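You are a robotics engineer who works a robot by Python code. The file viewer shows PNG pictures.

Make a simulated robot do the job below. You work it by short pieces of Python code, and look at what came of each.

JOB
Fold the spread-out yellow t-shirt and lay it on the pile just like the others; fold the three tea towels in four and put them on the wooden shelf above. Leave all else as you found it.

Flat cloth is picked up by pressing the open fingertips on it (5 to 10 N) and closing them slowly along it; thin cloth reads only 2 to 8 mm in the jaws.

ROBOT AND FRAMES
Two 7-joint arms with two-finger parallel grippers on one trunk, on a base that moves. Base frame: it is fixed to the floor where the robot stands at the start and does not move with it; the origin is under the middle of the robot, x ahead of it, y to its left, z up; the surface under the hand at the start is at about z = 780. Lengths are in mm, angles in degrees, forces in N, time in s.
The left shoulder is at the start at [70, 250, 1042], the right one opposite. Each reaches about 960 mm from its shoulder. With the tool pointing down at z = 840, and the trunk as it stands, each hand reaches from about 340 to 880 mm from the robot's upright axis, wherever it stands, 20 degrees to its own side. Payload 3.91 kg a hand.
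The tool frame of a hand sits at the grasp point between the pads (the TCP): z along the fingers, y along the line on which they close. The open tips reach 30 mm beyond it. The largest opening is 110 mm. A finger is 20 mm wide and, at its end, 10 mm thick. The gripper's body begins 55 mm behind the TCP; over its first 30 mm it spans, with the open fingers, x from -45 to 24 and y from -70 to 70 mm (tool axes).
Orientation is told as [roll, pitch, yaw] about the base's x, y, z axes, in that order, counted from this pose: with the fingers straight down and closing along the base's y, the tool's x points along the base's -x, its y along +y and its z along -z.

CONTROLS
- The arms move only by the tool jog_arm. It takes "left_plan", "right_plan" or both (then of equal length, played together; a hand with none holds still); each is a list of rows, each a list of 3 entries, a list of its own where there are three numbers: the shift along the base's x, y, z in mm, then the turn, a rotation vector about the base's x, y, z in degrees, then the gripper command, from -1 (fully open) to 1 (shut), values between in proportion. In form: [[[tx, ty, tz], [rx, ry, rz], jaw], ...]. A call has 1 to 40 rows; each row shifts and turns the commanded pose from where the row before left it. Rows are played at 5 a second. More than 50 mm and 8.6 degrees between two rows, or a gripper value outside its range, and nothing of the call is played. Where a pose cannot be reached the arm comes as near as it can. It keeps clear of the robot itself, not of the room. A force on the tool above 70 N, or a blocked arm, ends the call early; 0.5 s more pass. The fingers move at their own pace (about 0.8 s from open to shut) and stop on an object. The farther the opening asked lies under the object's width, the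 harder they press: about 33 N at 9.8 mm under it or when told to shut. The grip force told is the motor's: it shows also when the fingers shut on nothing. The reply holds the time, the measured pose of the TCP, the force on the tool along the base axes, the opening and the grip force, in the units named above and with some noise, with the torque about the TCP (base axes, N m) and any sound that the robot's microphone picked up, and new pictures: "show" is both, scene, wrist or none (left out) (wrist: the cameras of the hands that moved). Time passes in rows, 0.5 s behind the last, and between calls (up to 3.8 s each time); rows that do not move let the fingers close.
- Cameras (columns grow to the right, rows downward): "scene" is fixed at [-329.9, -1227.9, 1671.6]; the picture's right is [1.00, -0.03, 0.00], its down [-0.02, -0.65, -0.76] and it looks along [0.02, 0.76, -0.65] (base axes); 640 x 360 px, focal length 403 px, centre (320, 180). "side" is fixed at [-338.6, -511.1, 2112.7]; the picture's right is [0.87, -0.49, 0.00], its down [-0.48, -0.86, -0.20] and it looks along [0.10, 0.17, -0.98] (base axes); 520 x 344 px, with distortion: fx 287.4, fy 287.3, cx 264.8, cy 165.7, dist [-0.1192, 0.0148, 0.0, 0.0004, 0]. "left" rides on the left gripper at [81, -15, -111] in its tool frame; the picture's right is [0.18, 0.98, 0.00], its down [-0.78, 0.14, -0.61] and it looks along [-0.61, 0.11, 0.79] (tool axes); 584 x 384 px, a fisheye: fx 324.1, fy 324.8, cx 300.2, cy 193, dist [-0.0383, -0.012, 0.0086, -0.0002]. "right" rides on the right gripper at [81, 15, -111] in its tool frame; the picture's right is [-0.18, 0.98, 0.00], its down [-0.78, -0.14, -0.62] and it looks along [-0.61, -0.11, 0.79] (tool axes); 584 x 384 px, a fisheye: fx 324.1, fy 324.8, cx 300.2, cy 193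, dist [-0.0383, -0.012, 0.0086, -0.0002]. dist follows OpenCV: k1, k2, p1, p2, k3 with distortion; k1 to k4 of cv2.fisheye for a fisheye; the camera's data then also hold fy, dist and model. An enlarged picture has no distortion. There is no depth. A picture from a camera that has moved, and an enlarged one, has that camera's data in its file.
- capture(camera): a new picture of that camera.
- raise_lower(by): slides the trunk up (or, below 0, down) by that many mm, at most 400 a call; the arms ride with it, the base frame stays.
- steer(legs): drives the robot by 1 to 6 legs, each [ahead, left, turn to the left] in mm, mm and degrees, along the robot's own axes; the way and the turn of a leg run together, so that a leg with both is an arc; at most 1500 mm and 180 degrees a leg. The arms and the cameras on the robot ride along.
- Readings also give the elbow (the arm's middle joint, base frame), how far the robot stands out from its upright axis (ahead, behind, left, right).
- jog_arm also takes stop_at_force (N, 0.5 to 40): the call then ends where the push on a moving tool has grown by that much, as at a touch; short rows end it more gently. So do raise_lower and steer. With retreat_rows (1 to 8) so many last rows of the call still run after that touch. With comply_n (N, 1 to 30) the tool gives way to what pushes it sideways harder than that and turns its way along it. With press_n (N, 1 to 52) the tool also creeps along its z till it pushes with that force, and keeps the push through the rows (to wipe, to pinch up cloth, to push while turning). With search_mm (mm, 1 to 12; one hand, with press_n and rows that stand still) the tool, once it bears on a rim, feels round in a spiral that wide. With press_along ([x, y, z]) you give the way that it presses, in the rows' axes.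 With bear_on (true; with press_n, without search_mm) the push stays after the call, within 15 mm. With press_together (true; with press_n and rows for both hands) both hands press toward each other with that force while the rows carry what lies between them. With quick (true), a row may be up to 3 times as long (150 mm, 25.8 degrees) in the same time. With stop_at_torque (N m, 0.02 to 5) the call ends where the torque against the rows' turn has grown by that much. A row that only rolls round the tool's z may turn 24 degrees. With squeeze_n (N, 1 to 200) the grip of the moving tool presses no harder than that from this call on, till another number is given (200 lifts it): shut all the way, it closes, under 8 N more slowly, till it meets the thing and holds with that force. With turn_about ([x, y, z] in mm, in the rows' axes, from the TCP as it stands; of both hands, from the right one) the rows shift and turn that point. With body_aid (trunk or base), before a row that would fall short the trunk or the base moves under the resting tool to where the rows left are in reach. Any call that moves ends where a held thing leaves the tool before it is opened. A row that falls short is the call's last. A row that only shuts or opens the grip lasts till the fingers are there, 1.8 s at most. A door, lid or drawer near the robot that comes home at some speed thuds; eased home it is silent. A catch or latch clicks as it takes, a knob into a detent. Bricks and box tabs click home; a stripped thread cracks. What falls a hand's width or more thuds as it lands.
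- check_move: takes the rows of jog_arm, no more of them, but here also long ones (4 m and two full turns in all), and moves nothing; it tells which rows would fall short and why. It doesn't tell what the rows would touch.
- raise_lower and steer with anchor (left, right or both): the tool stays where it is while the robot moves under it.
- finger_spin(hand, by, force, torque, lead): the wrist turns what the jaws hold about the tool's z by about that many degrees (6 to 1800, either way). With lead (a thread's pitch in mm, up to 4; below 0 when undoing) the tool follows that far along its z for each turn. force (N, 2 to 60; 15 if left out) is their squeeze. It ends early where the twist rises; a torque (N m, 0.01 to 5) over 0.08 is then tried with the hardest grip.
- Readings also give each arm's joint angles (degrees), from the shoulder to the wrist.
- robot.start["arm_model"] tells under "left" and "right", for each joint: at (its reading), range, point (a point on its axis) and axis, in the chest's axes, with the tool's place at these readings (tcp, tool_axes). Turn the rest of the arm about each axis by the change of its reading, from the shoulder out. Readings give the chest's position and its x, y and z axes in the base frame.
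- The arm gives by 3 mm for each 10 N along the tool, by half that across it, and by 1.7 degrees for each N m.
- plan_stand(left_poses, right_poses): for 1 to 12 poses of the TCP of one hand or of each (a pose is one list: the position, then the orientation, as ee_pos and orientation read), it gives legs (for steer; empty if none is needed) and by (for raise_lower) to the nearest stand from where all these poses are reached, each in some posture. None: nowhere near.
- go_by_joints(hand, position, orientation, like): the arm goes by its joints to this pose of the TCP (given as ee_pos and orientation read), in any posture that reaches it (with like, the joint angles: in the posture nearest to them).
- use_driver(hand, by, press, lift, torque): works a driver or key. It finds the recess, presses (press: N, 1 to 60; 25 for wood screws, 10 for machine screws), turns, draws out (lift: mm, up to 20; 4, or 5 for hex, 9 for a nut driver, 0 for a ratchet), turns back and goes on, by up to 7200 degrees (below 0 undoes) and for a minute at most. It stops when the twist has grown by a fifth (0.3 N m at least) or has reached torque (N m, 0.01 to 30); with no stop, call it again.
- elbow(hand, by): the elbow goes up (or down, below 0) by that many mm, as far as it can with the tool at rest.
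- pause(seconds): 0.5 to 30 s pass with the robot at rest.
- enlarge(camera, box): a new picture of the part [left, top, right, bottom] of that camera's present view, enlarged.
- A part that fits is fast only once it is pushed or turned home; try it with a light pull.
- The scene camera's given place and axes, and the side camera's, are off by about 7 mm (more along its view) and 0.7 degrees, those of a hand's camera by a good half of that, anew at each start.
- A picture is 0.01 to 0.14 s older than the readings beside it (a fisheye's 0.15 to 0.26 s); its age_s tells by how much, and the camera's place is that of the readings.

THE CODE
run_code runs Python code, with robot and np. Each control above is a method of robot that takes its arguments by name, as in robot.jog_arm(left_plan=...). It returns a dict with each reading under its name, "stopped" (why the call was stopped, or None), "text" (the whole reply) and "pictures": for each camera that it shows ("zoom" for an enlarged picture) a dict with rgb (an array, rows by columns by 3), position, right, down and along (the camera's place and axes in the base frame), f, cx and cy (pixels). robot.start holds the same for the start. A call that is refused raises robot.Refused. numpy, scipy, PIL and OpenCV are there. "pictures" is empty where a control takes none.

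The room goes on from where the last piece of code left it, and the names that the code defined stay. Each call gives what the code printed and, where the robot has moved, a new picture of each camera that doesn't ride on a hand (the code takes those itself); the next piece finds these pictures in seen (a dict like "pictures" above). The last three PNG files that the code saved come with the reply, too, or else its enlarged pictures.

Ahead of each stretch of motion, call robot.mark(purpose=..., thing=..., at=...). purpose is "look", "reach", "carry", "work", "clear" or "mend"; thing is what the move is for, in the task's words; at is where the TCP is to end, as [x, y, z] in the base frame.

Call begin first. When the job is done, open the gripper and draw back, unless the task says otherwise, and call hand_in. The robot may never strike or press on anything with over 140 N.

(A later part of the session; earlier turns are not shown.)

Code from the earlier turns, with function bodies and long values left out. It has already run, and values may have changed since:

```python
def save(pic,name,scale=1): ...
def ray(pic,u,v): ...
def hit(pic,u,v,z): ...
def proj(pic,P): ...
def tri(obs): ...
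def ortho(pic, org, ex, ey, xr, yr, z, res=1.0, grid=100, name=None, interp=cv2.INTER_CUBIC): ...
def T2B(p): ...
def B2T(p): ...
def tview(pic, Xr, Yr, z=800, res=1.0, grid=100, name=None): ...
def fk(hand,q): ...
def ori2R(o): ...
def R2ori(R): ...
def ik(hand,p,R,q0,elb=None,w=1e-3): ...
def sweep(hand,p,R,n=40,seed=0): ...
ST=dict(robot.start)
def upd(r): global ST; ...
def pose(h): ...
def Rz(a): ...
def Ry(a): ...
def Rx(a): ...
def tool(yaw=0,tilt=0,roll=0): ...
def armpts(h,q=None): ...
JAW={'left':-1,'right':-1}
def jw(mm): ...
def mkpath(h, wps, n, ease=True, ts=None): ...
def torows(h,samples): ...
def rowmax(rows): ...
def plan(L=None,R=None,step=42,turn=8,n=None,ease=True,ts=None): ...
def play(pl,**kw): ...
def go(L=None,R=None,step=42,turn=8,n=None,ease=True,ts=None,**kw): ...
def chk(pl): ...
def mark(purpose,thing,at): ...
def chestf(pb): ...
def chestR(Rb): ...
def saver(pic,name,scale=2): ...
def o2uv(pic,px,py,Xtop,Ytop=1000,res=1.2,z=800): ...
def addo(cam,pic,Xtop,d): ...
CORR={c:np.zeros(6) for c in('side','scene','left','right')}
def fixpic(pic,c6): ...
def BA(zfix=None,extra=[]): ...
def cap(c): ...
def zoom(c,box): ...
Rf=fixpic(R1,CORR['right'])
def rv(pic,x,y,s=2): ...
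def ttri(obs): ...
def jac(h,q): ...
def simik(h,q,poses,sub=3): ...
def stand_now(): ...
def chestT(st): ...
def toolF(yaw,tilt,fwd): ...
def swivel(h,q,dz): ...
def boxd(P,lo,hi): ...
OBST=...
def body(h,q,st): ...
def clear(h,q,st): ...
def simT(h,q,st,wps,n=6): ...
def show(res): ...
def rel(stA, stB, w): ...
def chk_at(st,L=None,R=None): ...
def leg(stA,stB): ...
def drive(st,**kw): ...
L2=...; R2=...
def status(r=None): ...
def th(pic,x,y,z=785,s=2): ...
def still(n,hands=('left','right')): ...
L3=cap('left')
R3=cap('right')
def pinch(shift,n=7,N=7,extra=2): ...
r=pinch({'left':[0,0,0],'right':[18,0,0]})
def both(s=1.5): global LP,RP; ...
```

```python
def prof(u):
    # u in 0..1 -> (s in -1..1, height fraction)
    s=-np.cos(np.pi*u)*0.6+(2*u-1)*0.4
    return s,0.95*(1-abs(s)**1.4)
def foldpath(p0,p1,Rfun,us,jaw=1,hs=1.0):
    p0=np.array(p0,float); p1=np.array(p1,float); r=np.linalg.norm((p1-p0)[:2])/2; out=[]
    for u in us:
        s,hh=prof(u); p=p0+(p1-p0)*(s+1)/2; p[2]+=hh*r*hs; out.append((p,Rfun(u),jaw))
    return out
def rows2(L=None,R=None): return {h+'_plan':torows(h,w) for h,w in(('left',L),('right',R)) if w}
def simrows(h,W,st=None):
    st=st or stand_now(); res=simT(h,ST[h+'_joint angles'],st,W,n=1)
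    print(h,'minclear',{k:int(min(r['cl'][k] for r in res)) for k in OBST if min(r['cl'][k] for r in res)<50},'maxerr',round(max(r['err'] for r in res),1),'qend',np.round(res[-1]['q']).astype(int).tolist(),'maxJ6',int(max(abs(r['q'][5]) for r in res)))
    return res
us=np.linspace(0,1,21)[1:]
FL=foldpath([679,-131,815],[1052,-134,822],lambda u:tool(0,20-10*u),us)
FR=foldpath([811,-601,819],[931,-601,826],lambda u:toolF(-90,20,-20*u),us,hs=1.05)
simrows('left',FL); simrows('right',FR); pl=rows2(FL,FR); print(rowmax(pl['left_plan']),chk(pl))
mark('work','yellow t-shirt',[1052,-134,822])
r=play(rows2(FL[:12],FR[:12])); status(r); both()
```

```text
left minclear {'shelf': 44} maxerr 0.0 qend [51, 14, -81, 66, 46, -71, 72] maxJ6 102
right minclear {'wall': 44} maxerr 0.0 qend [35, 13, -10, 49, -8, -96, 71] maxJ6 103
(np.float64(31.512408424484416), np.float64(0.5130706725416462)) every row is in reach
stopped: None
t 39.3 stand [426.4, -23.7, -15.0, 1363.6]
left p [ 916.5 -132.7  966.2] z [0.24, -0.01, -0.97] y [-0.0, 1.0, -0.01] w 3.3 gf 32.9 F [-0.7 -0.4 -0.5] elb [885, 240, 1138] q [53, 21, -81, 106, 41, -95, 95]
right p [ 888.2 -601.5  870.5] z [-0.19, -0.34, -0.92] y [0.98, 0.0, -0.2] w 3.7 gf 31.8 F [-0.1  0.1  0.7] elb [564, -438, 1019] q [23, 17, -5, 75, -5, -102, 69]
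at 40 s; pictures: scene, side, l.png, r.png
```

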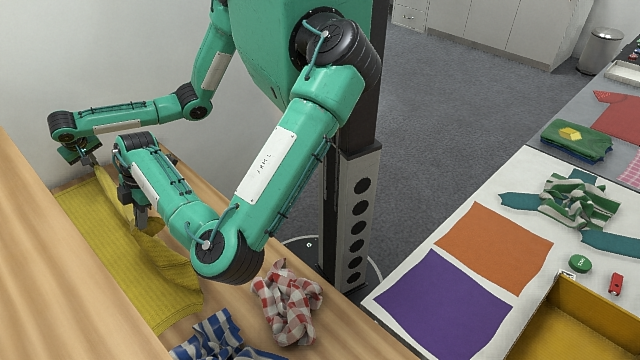

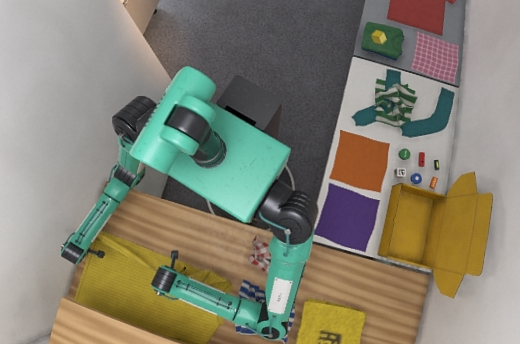

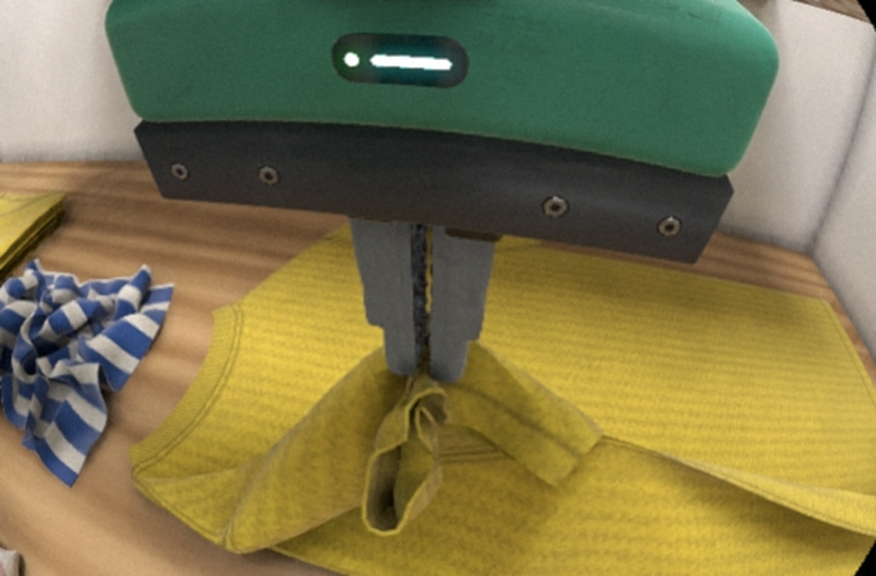

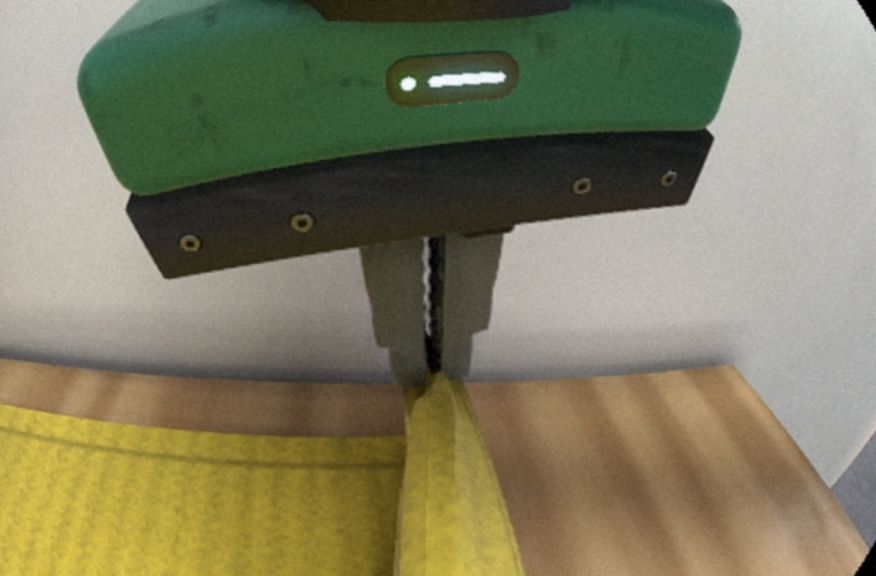

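```python
r=play(rows2(FL[12:],FR[12:])); status(r); both()
SP=cap('side'); tview(SP,(600,1300),(-700,400),z=788,res=1.0,name='s.png')
```

```text
stopped: None
t 42.2 stand [426.4, -23.7, -15.0, 1363.7]
left p [1052.2 -134.5  823. ] z [0.17, 0.0, -0.99] y [0.0, 1.0, 0.01] w 3.3 gf 32.6 F [-2.1  0.3  4.3] elb [876, 191, 1121] q [51, 14, -81, 66, 45, -72, 72]
right p [ 930.3 -600.6  826.3] z [-0.32, -0.35, -0.88] y [0.94, -0.0, -0.34] w 3.7 gf 32.4 F [ 0.  -0.1  1.7] elb [637, -429, 1053] q [35, 13, -10, 50, -9, -97, 71]
at 42 s; pictures: scene, side, l.png, r.png, s.png
```

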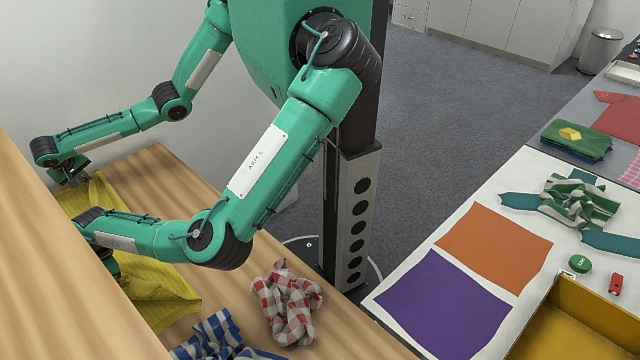

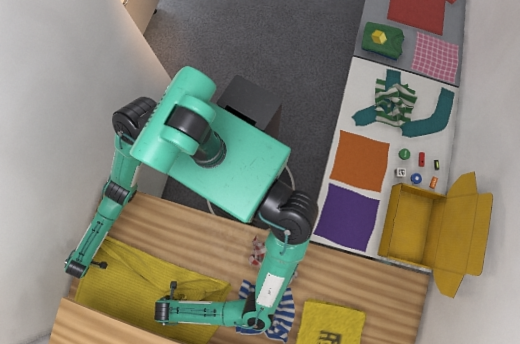

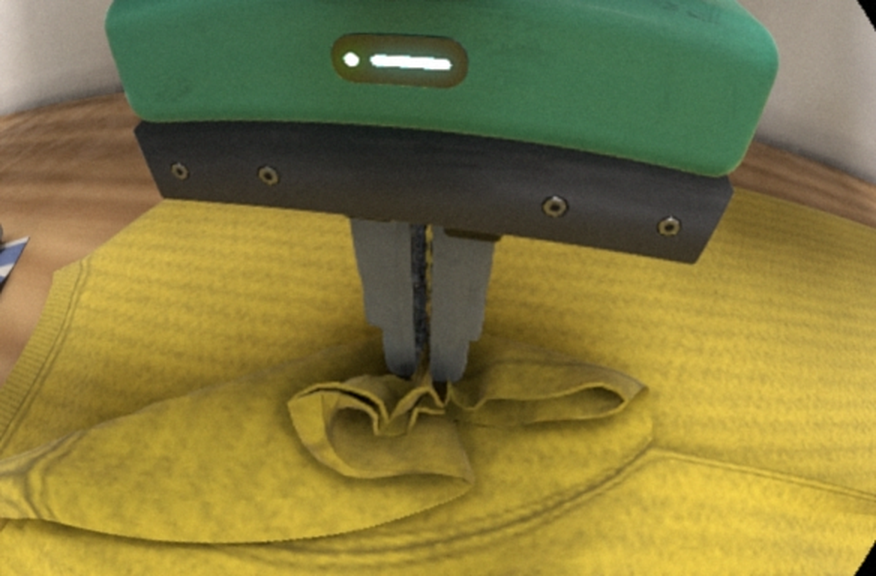

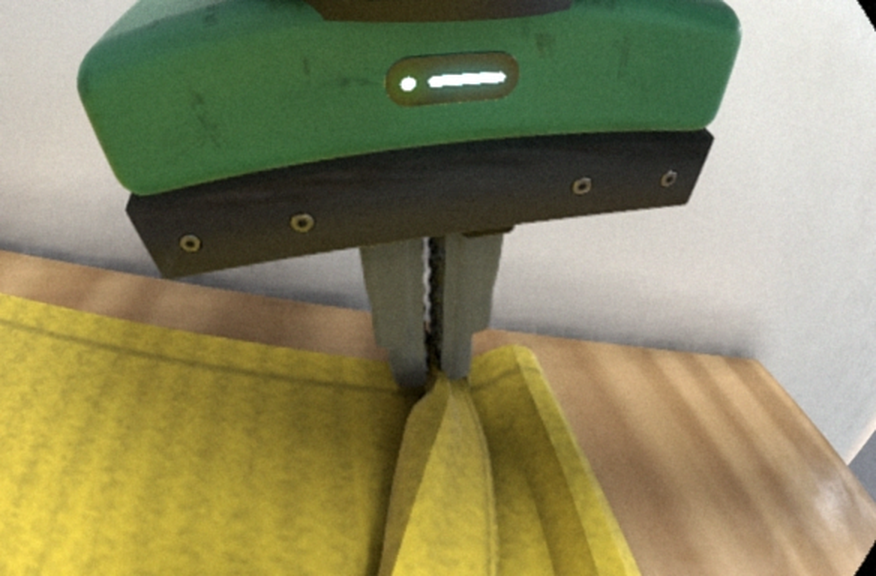

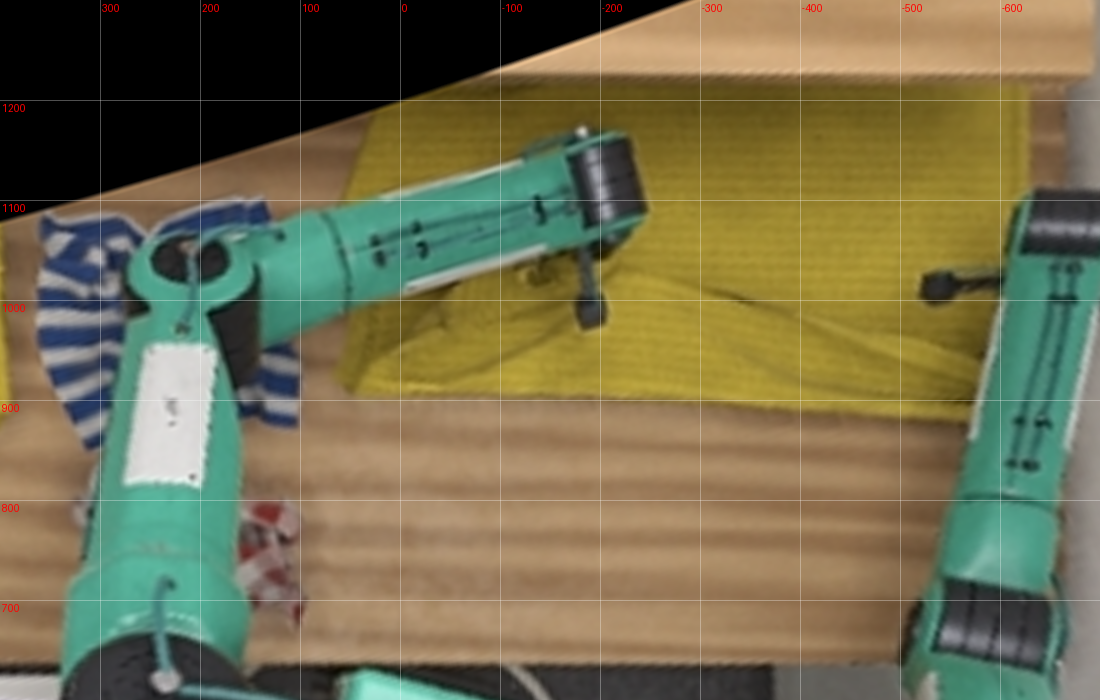

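```python
mark('mend','yellow t-shirt',[1025,-138,826])
Lw=[([950,-136,915],tool(0,12)),([865,-138,955],tool(0,14)),([800,-138,925],tool(0,15))]
Rw=[([900,-595,858],toolF(-90,20,-15)),([868,-590,868],toolF(-90,20,-10)),([842,-586,852],toolF(-90,20,-8))]
pl=plan(L=Lw,R=Rw,n=11,ts=[.4,.72,1]); r=play(pl)
us=np.linspace(0.42,1,12)
FL=foldpath([700,-138,815],[1022,-138,826],lambda u:tool(0,15-5*u),us)
FR=foldpath([811,-586,819],[927,-586,828],lambda u:toolF(-90,20,-20*u),us,hs=1.0)
r=play(rows2(FL,FR)); status(r); both()
SP=cap('side'); tview(SP,(600,1300),(-700,400),z=788,res=1.0,name='s.png')
```

```text
stopped: None
t 48.2 stand [426.4, -23.7, -15.0, 1362.7]
left p [1021.4 -137.8  825.8] z [0.18, -0.0, -0.98] y [-0.0, 1.0, -0.0] w 3.2 gf 32.7 F [-1.3  0.   1.5] elb [871, 203, 1114] q [50, 15, -82, 73, 43, -74, 77]
right p [ 926.6 -586.9  828.5] z [-0.32, -0.34, -0.89] y [0.94, -0.0, -0.34] w 3.7 gf 32.3 F [ 0.  -0.6  0.8] elb [628, -425, 1044] q [33, 12, -10, 55, -9, -99, 71]
at 48 s; pictures: scene, side, l.png, r.png, s.png
```

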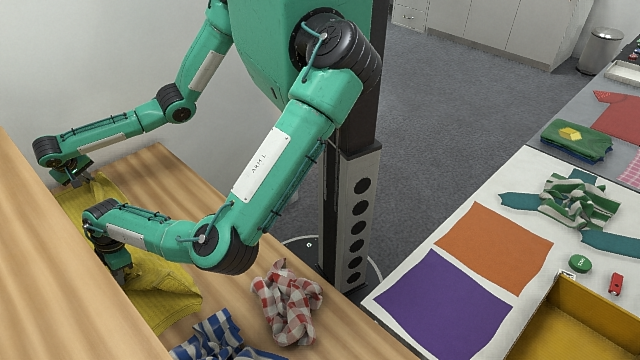

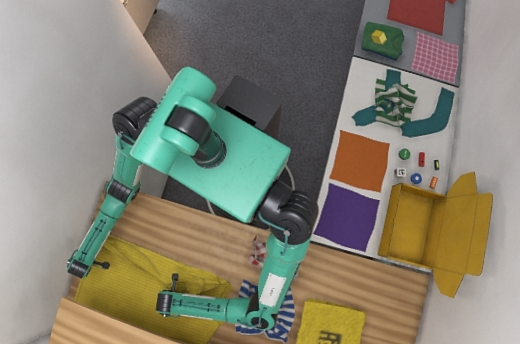

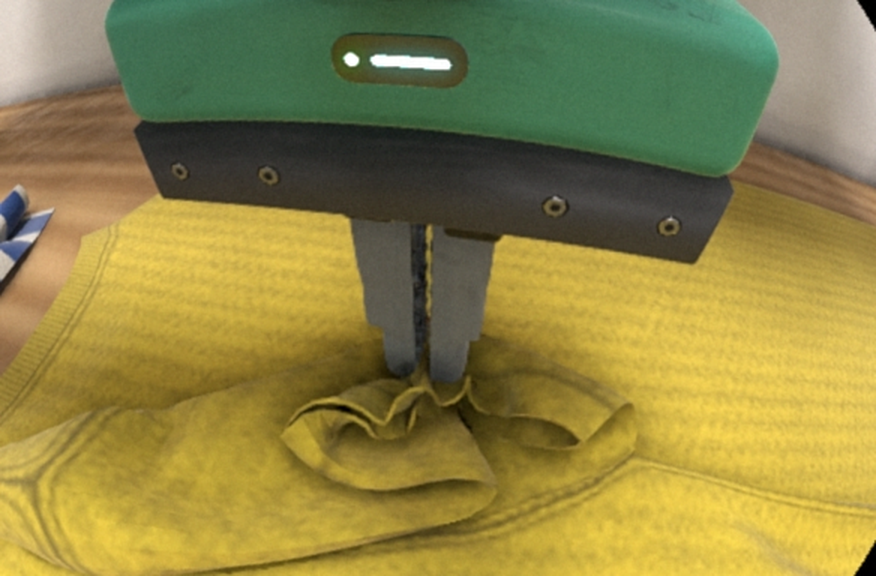

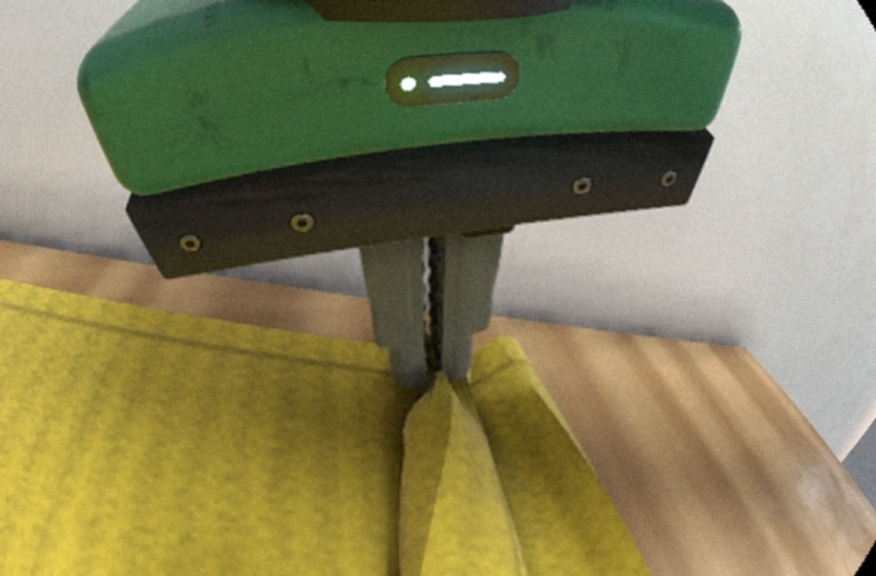

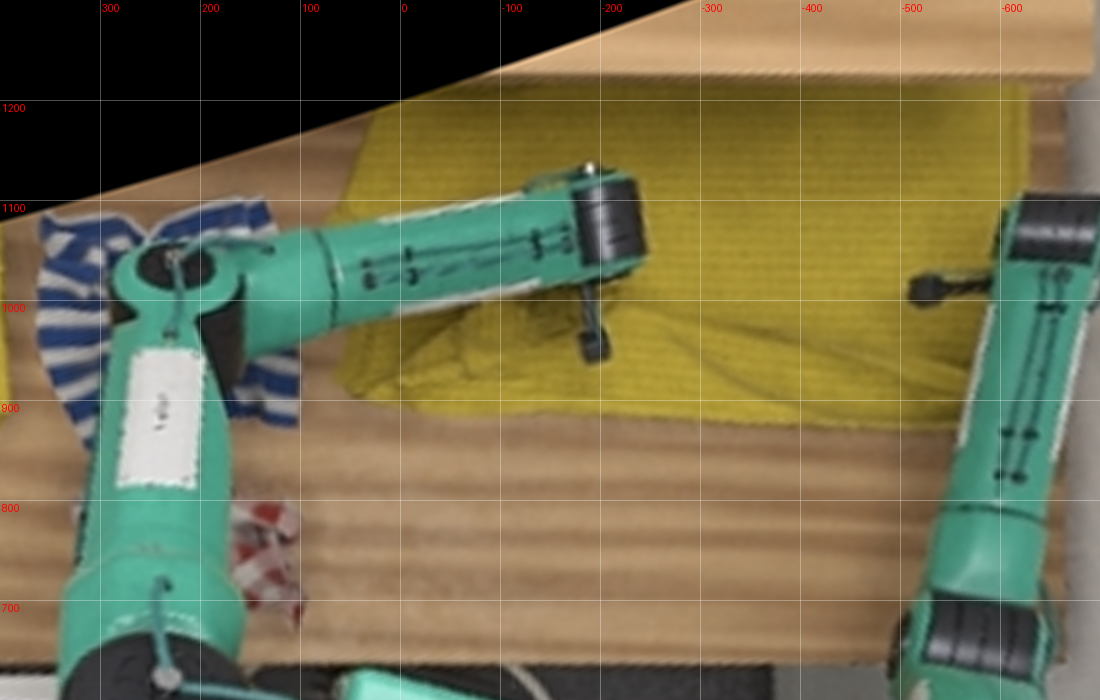

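```python
mark('clear','yellow t-shirt',[960,-120,930])
pL,RL=pose('left'); pR,RR=pose('right')
r=go(L=[(pL,RL,jw(36)),(pL+[12,0,4],RL),(pL+[0,5,40],RL),([950,-100,930],tool(-10,15),jw(30))],
     R=[(pR+[0,0,-3],RR,jw(36)),(pR+[40,0,-6],RR),(pR+[70,0,15],toolF(-90,20,-10)),([950,-520,920],tool(-60,15),jw(30))],n=16,ts=[.2,.42,.6,1],ease=False); status(r); both()
SP=cap('side'); tview(SP,(600,1300),(-700,400),z=788,res=1.0,name='s.png')
```

```text
stopped: None
t 62.4 stand [426.4, -23.7, -15.0, 1363.7]
left p [ 950.  -100.1  931.3] z [0.25, -0.04, -0.97] y [0.18, 0.98, 0.01] w 31.2 gf 0.0 F [-0.6 -0.3 -0.6] elb [884, 278, 1147] q [53, 27, -84, 103, 41, -85, 81]
right p [ 950.2 -519.1  920.3] z [0.13, -0.23, -0.96] y [0.87, 0.5, -0.0] w 30.2 gf 0.2 F [ 0.3 -0.6  0.3] elb [565, -426, 1015] q [23, 15, -9, 87, 6, -98, 51]
at 62 s; pictures: scene, side, l.png, r.png, s.png
```

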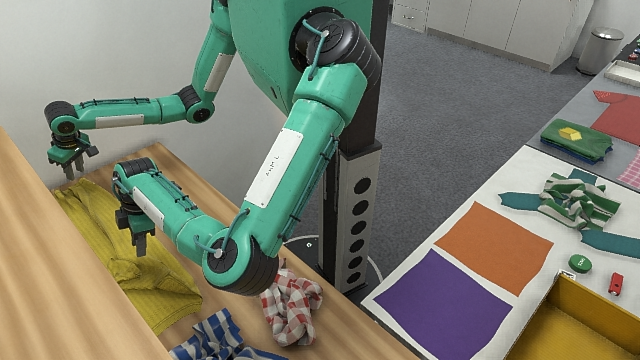

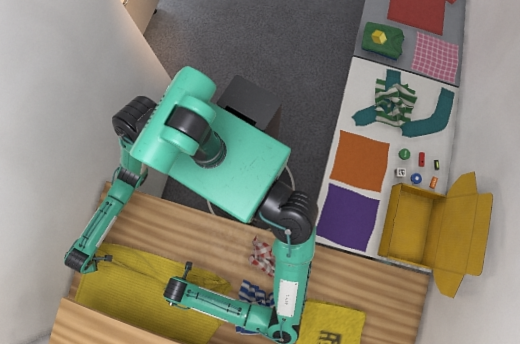

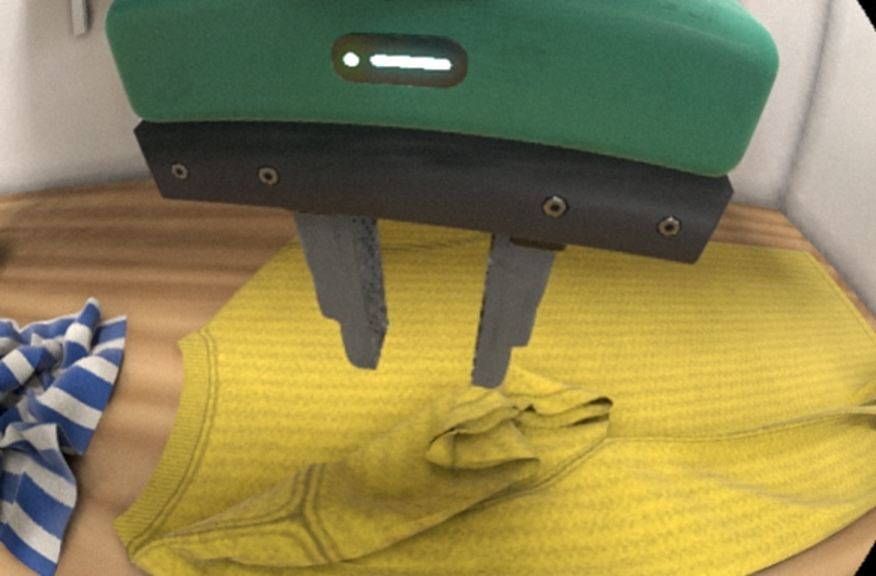

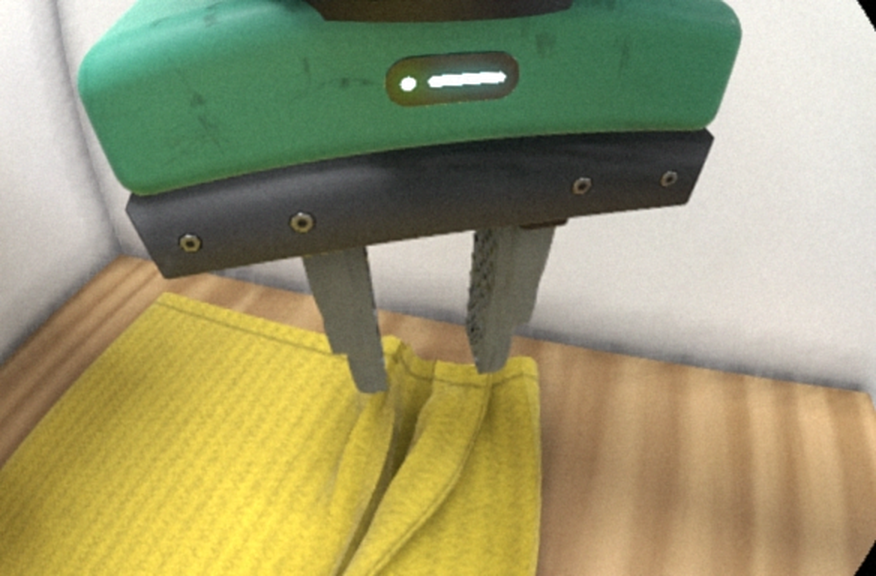

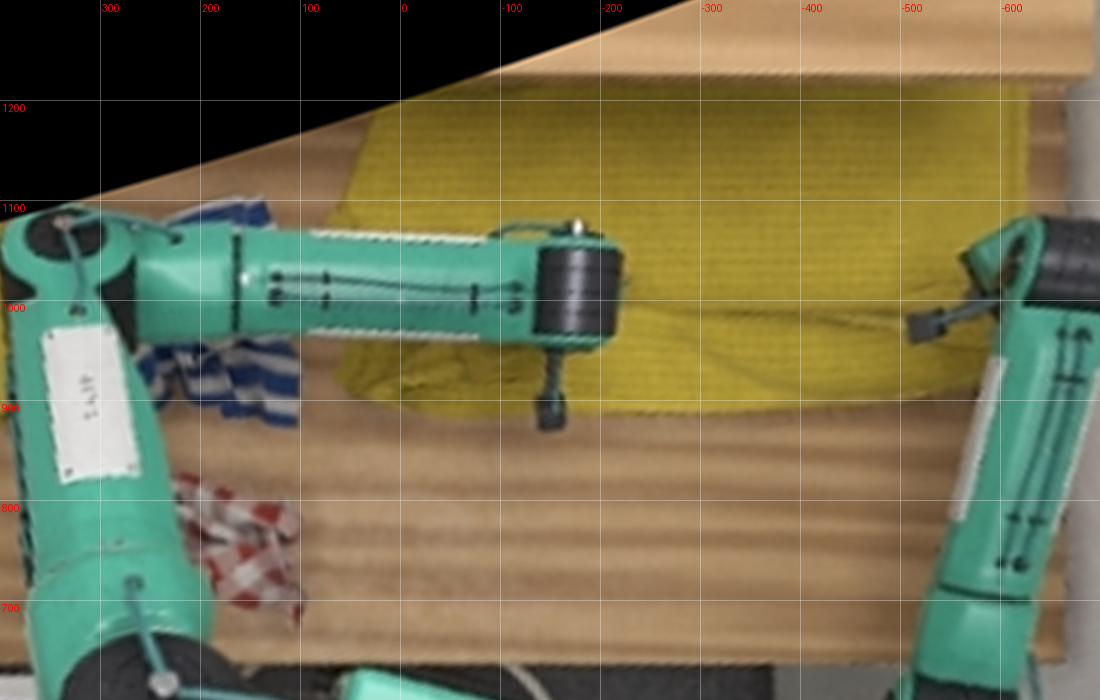

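```python
mark('work','yellow t-shirt',[690,-70,818])
r=go(L=[([912,-72,880],tool(0,15),jw(100)),([906,-70,832],tool(0,15))],R=[([930,-532,880],tool(5,15),jw(100)),([925,-535,830],tool(9,15))],step=30,ts=[.7,1]); status(r)
r=play(still(6),press_n=6,press_along=[0,0,-1]); status(r); both()
```

```text
stopped: None
t 65.9 stand [426.4, -23.7, -15.0, 1362.9]
left p [905.5 -69.6 831.4] z [0.26, -0.0, -0.97] y [-0.0, 1.0, -0.0] w 100.1 gf 0.1 F [-0.3 -0.4  0. ] elb [840, 294, 1097] q [43, 27, -87, 100, 30, -80, 93]
right p [ 924.8 -535.   829.7] z [0.25, 0.04, -0.97] y [-0.16, 0.99, 0.0] w 100.5 gf 0.1 F [ 0.1  0.1 -0.2] elb [506, -500, 1033] q [18, 29, -18, 79, 36, -75, -14]
stopped: None
t 67.6 stand [426.4, -23.7, -15.0, 1363.0]
left p [905.  -69.1 818.9] z [0.26, -0.0, -0.97] y [-0.0, 1.0, -0.0] w 100.1 gf 0.0 F [-0.3 -0.5  0.8] elb [837, 292, 1092] q [42, 27, -87, 98, 29, -78, 93]
right p [ 924.5 -535.   820.9] z [0.25, 0.04, -0.97] y [-0.16, 0.99, 0.0] w 99.3 gf 0.1 F [-0.6  0.7  6.4] elb [507, -497, 1032] q [18, 28, -18, 78, 36, -74, -15]
at 68 s; pictures: scene, side, l.png, r.png
```

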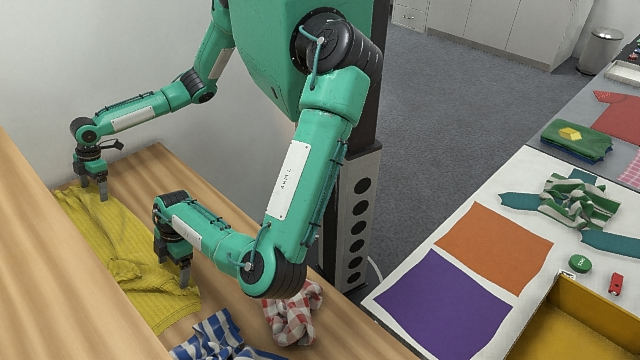

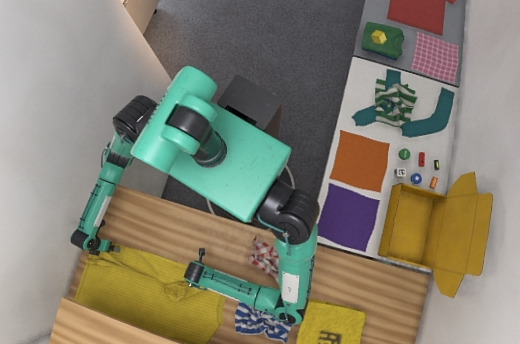

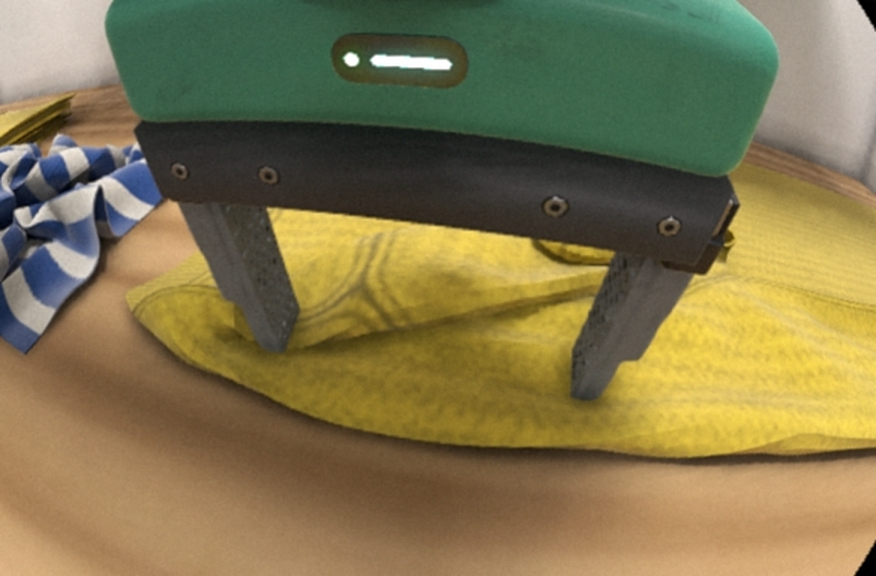

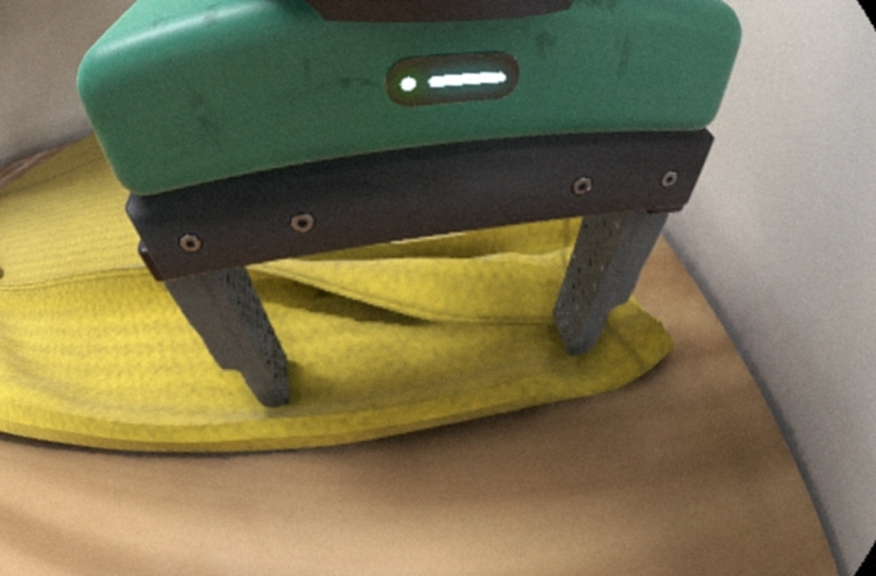

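```python
def slide(d,n,turn={},pre=0,N=6):
    pl={}
    w=np.ones(n); w[0]=w[-1]=0.5; w/=w.sum()
    for h,s in d.items():
        pl[h+'_plan']=[[[0,0,0],[0,0,0],JAW[h]]]*pre+[[T2B(np.array(s,float)*k).tolist(),[0,0,float(turn.get(h,0)*k)],JAW[h]] for k in w]
    return play(pl,press_n=N,press_along=[0,0,-1])
r=slide({'left':[-65,0,0],'right':[-88,0,0]},7,{'right':-9},pre=3); status(r); both()
SP=cap('side'); tview(SP,(600,1300),(-700,400),z=788,res=1.0,name='s.png')
```

```text
stopped: None
t 70.1 stand [426.4, -23.7, -15.0, 1363.0]
left p [841.5 -69.8 816.4] z [0.27, 0.0, -0.96] y [0.0, 1.0, 0.0] w 100.1 gf 0.1 F [ 1.9 -0.5  6.9] elb [815, 293, 1072] q [38, 26, -88, 104, 23, -83, 98]
right p [ 837.8 -534.7  820.4] z [0.26, 0.0, -0.97] y [-0.0, 1.0, 0.0] w 99.5 gf 0.1 F [2.2 1.4 6.4] elb [417, -502, 1026] q [4, 33, -12, 92, 34, -74, -4]
at 70 s; pictures: scene, side, l.png, r.png, s.png
```

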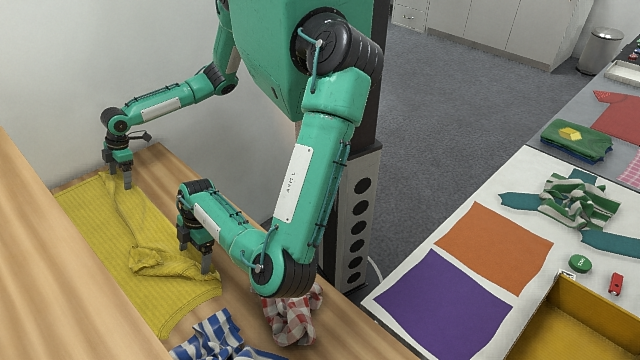

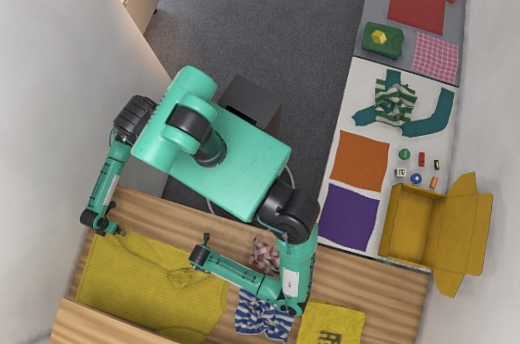

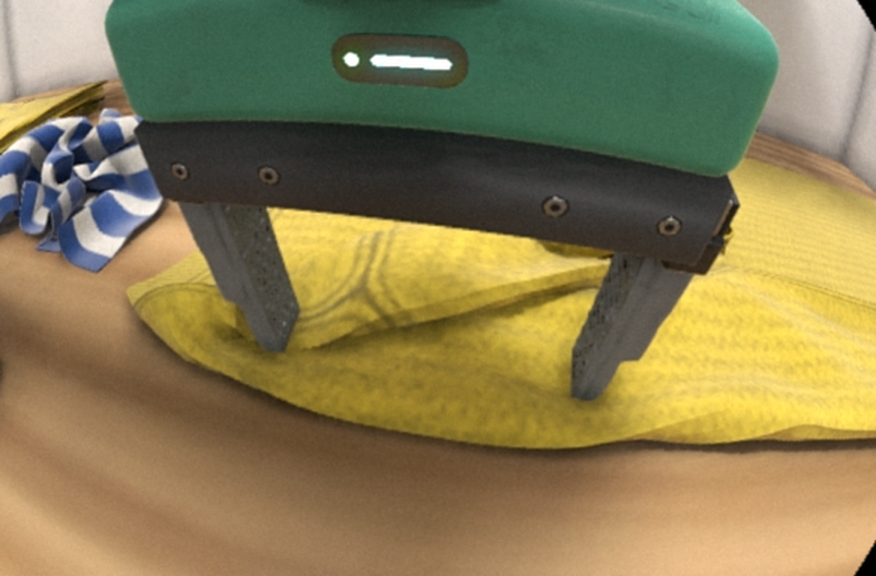

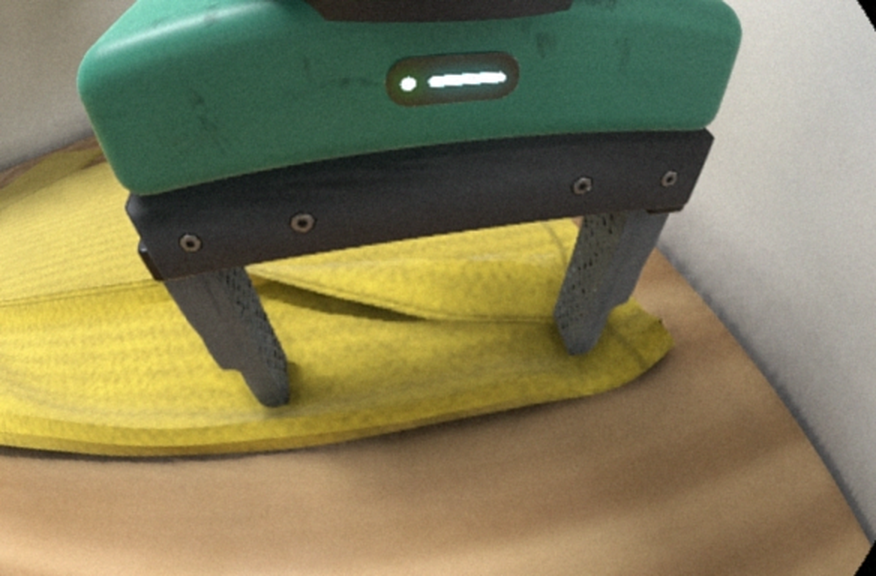

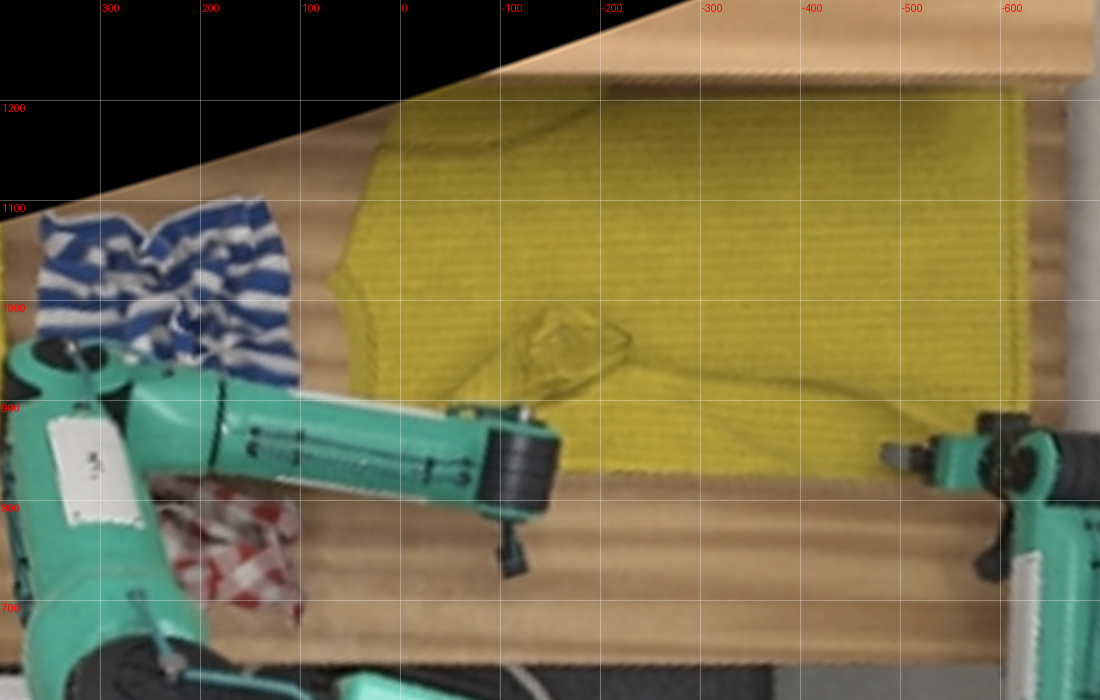

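```python
pL,RL=pose('left'); pR,RR=pose('right')
show(simT('right',ST['right_joint angles'],stand_now(),[(pR+[-152,0,0],RR)]))
r=slide({'left':[-152,0,0],'right':[-152,0,0]},10); status(r)
SP=cap('side'); tview(SP,(600,1300),(-700,400),z=788,res=1.0,name='s.png')
CP=cap('scene'); tview(CP,(600,1300),(-700,400),z=788,res=1.0,name='c.png')
```

```text
p [686, -535, 820] q [-22, 40, -1, 108, 38, -67, -3] elb [273, -509, 1073] {} 
stopped: None
t 72.5 stand [426.4, -23.7, -15.0, 1362.8]
left p [689.9 -69.7 815. ] z [0.27, 0.0, -0.96] y [0.0, 1.0, 0.01] w 100.1 gf 0.1 F [ 1.8 -0.9  6.4] elb [749, 283, 1022] q [26, 22, -94, 113, 9, -94, 108]
right p [ 685.9 -534.9  819.7] z [0.26, 0.0, -0.96] y [-0.0, 1.0, 0.0] w 99.5 gf 0.0 F [2.4 1.  7.5] elb [272, -513, 1073] q [-22, 41, -2, 108, 37, -66, -2]
at 73 s; pictures: scene, side, s.png, c.png
```

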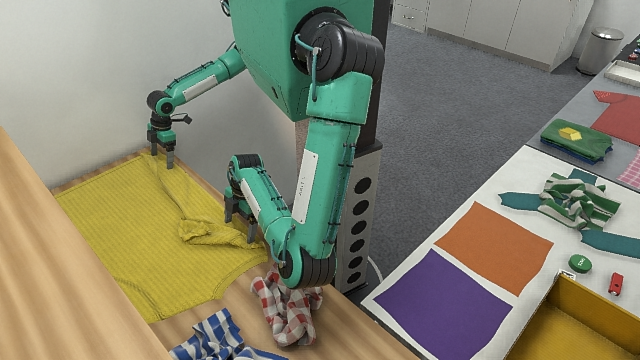

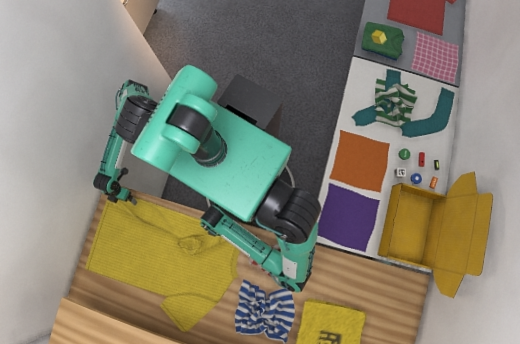

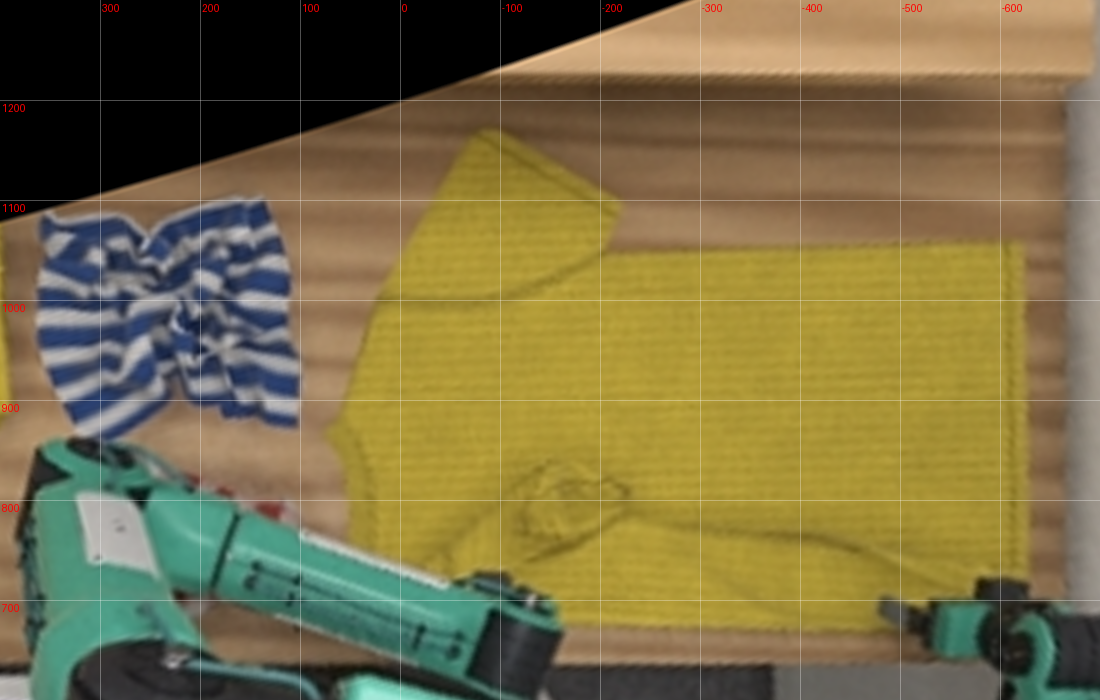

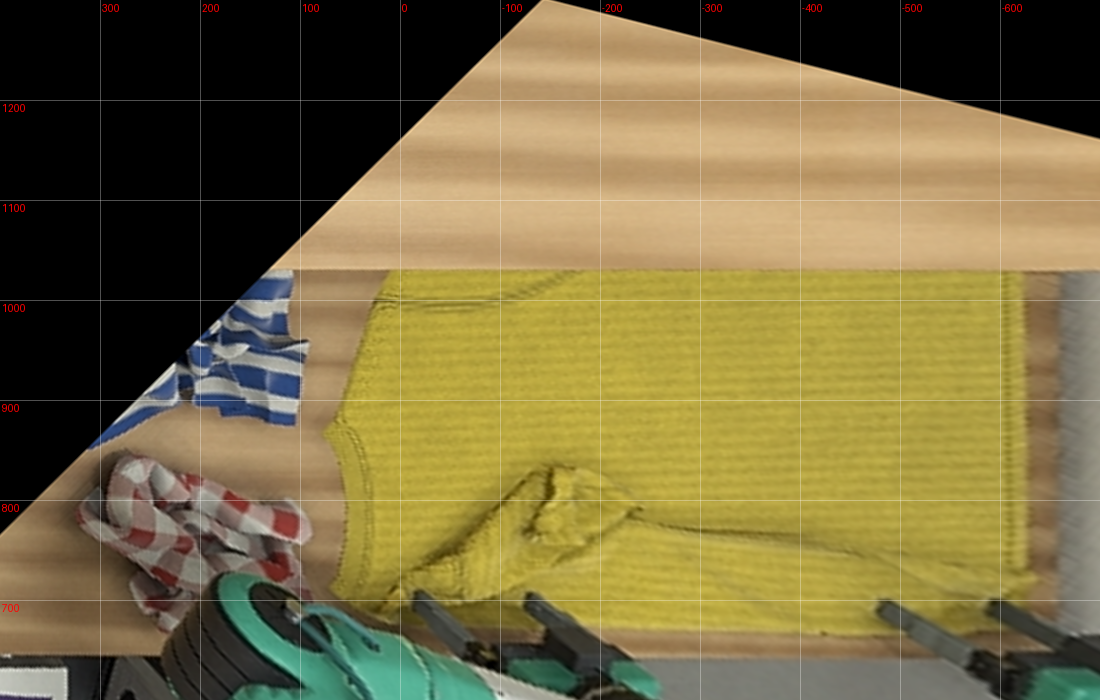

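```python
def tp(tip,R,j=None): return (np.array(tip,float)-30*R[:,2],R,j)
def tipof(h): p,R=pose(h); return p+30*R[:,2]
mark('reach','yellow t-shirt',[1132,-101,815])
pL,RL=pose('left'); pR,RR=pose('right')
Lw=[(pL+[5,0,50],RL,jw(100)),([900,-90,900],tool(-5,22),jw(60)),tp([1130,-101,835],tool(-8,30),jw(26))]
Rw=[(pR+[5,0,50],RR,jw(100)),([860,-545,890],tool(-45,15),jw(60)),tp([1035,-590,840],tool(-90,20),jw(26))]
simrows('left',Lw); simrows('right',Rw)
r=go(L=Lw,R=Rw,ts=[.2,.55,1]); status(r); both()
```

```text
left minclear {'shelf': 39} maxerr 0.0 qend [51, 21, -80, 75, 27, -64, 72] maxJ6 101
right minclear {'shelf': 24} maxerr 0.0 qend [41, 9, -8, 48, -8, -83, 76] maxJ6 91
stopped: None
t 77.4 stand [426.4, -23.7, -15.0, 1362.0]
left p [1113.8  -98.5  858.3] z [0.49, -0.08, -0.87] y [0.14, 0.99, -0.01] w 25.9 gf 0.1 F [-0.9 -0.5 -0.6] elb [876, 246, 1124] q [50, 22, -79, 75, 27, -64, 72]
right p [1034.3 -579.8  865.4] z [0.0, -0.34, -0.94] y [1.0, 0.0, -0.0] w 26.1 gf 0.1 F [ 0.3 -0.1  0.4] elb [675, -414, 1073] q [40, 9, -7, 50, -7, -84, 76]
at 77 s; pictures: scene, side, l.png, r.png
```

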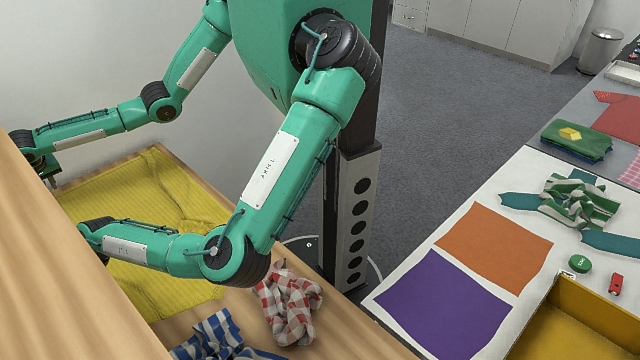

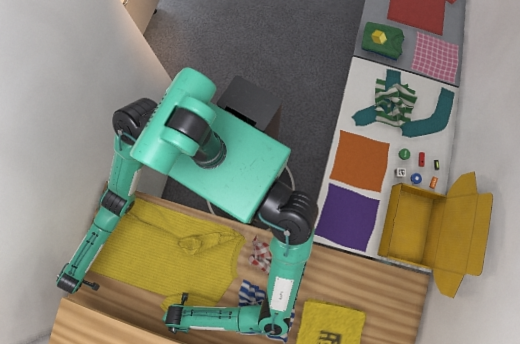

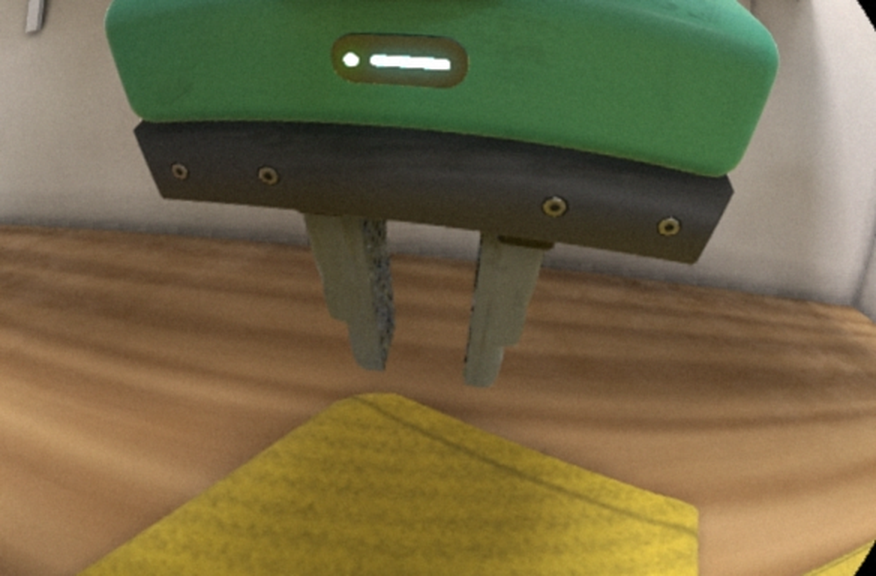

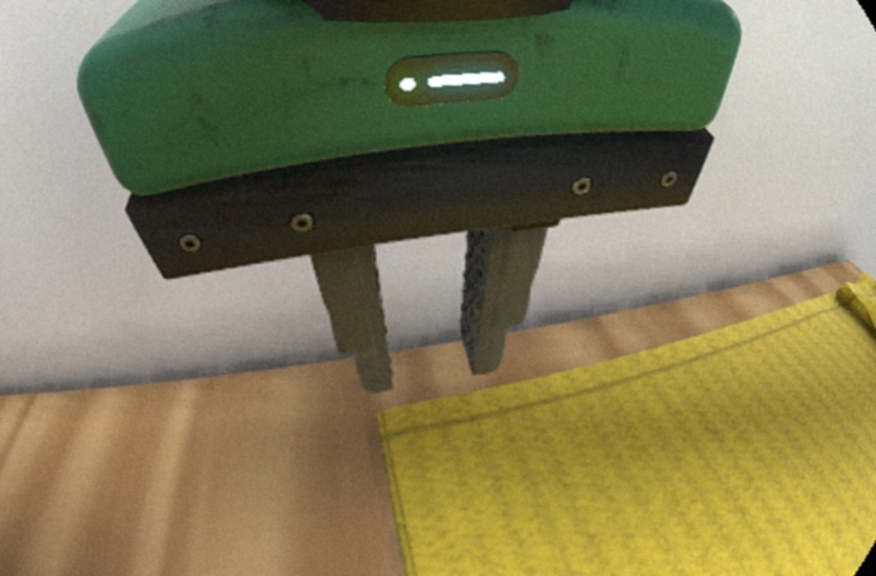

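```python
def pv(pic,P,s=1.5):
    h,w=pic['rgb'].shape[:2]; uv=proj(pic,T2B(P))[0]; return np.array([(w-uv[0])*s,(h-uv[1])*s])
for h,pic in(('left',LP),('right',RP)):
    p,R=pose(h); w=ST[h+'_grip_width']
    print(h,[pv(pic,p+R@[x,y*w/2,30]) for y in(1,-1) for x in(10,-10)])
print('sleeve',[th(LP,x,y,782,1.5) for x,y in[(357,394),(398,394),(697,506),(75,576)]])
print('hem',[th(RP,x,y,786,1.5) for x,y in[(378,410),(403,576),(830,292)]])
```

```text
left [array([381.8, 370. ]), array([394.7, 320. ]), array([460.6, 382.5]), array([468.7, 331. ])]
right [array([399.9, 384.3]), array([391.5, 333.5]), array([477.9, 371.5]), array([464.8, 322.3])]
sleeve [array([1168.4,  -72.9,  782. ]), array([1171.8,  -91.6,  782. ]), array([1100.8, -216.6,  782. ]), array([1040.8,    4.3,  782. ])]
hem [array([1057.9, -615.9,  786. ]), array([1057.4, -533.9,  786. ]), array([ 739.6, -626.8,  786. ])]
at 77 s; pictures: none, as the robot has not moved
```

```python
CORR['right'][:2]+=[-2.4,1.3]; CORR['left'][:2]+=[1.1,0]
r=go(L=[tp([1155,-94,792],tool(-3,30))],R=[tp([1034,-608,796],tool(-90,20))],n=5)
r=play(still(6),press_n=7,press_along=[0,0,-1]); status(r)
r=pinch({'left':[0,0,0],'right':[-10,0,0]},n=5); status(r); both(); print(tipof('left'),tipof('right'))
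```

```text
stopped: None
t 80.3 stand [426.4, -23.7, -15.0, 1363.4]
left p [1140.6  -93.5  816.2] z [0.5, -0.03, -0.87] y [0.05, 1.0, -0.0] w 25.9 gf 0.1 F [-2.1  0.7  7.9] elb [871, 213, 1115] q [50, 17, -80, 62, 26, -58, 73]
right p [1034.  -598.   818.2] z [-0.0, -0.35, -0.94] y [1.0, 0.0, -0.0] w 26.2 gf 0.3 F [-1.  -1.6  6.6] elb [692, -417, 1092] q [44, 9, -8, 35, -8, -73, 77]
stopped: None
t 82.1 stand [426.4, -23.7, -15.0, 1363.1]
left p [1140.5  -94.   816.2] z [0.5, -0.03, -0.87] y [0.05, 1.0, 0.0] w 2.9 gf 33.5 F [-0.3 -0.9  7.1] elb [871, 212, 1114] q [50, 16, -80, 62, 25, -59, 73]
right p [1025.3 -597.2  818.6] z [0.0, -0.35, -0.94] y [1.0, -0.0, 0.0] w 2.0 gf 24.9 F [ 1.4 -0.3  7.2] elb [678, -417, 1079] q [41, 10, -7, 40, -8, -75, 77]
[1155.4  -94.8  790.2] [1025.3 -607.6  790.5]
at 82 s; pictures: scene, side, l.png, r.png
```

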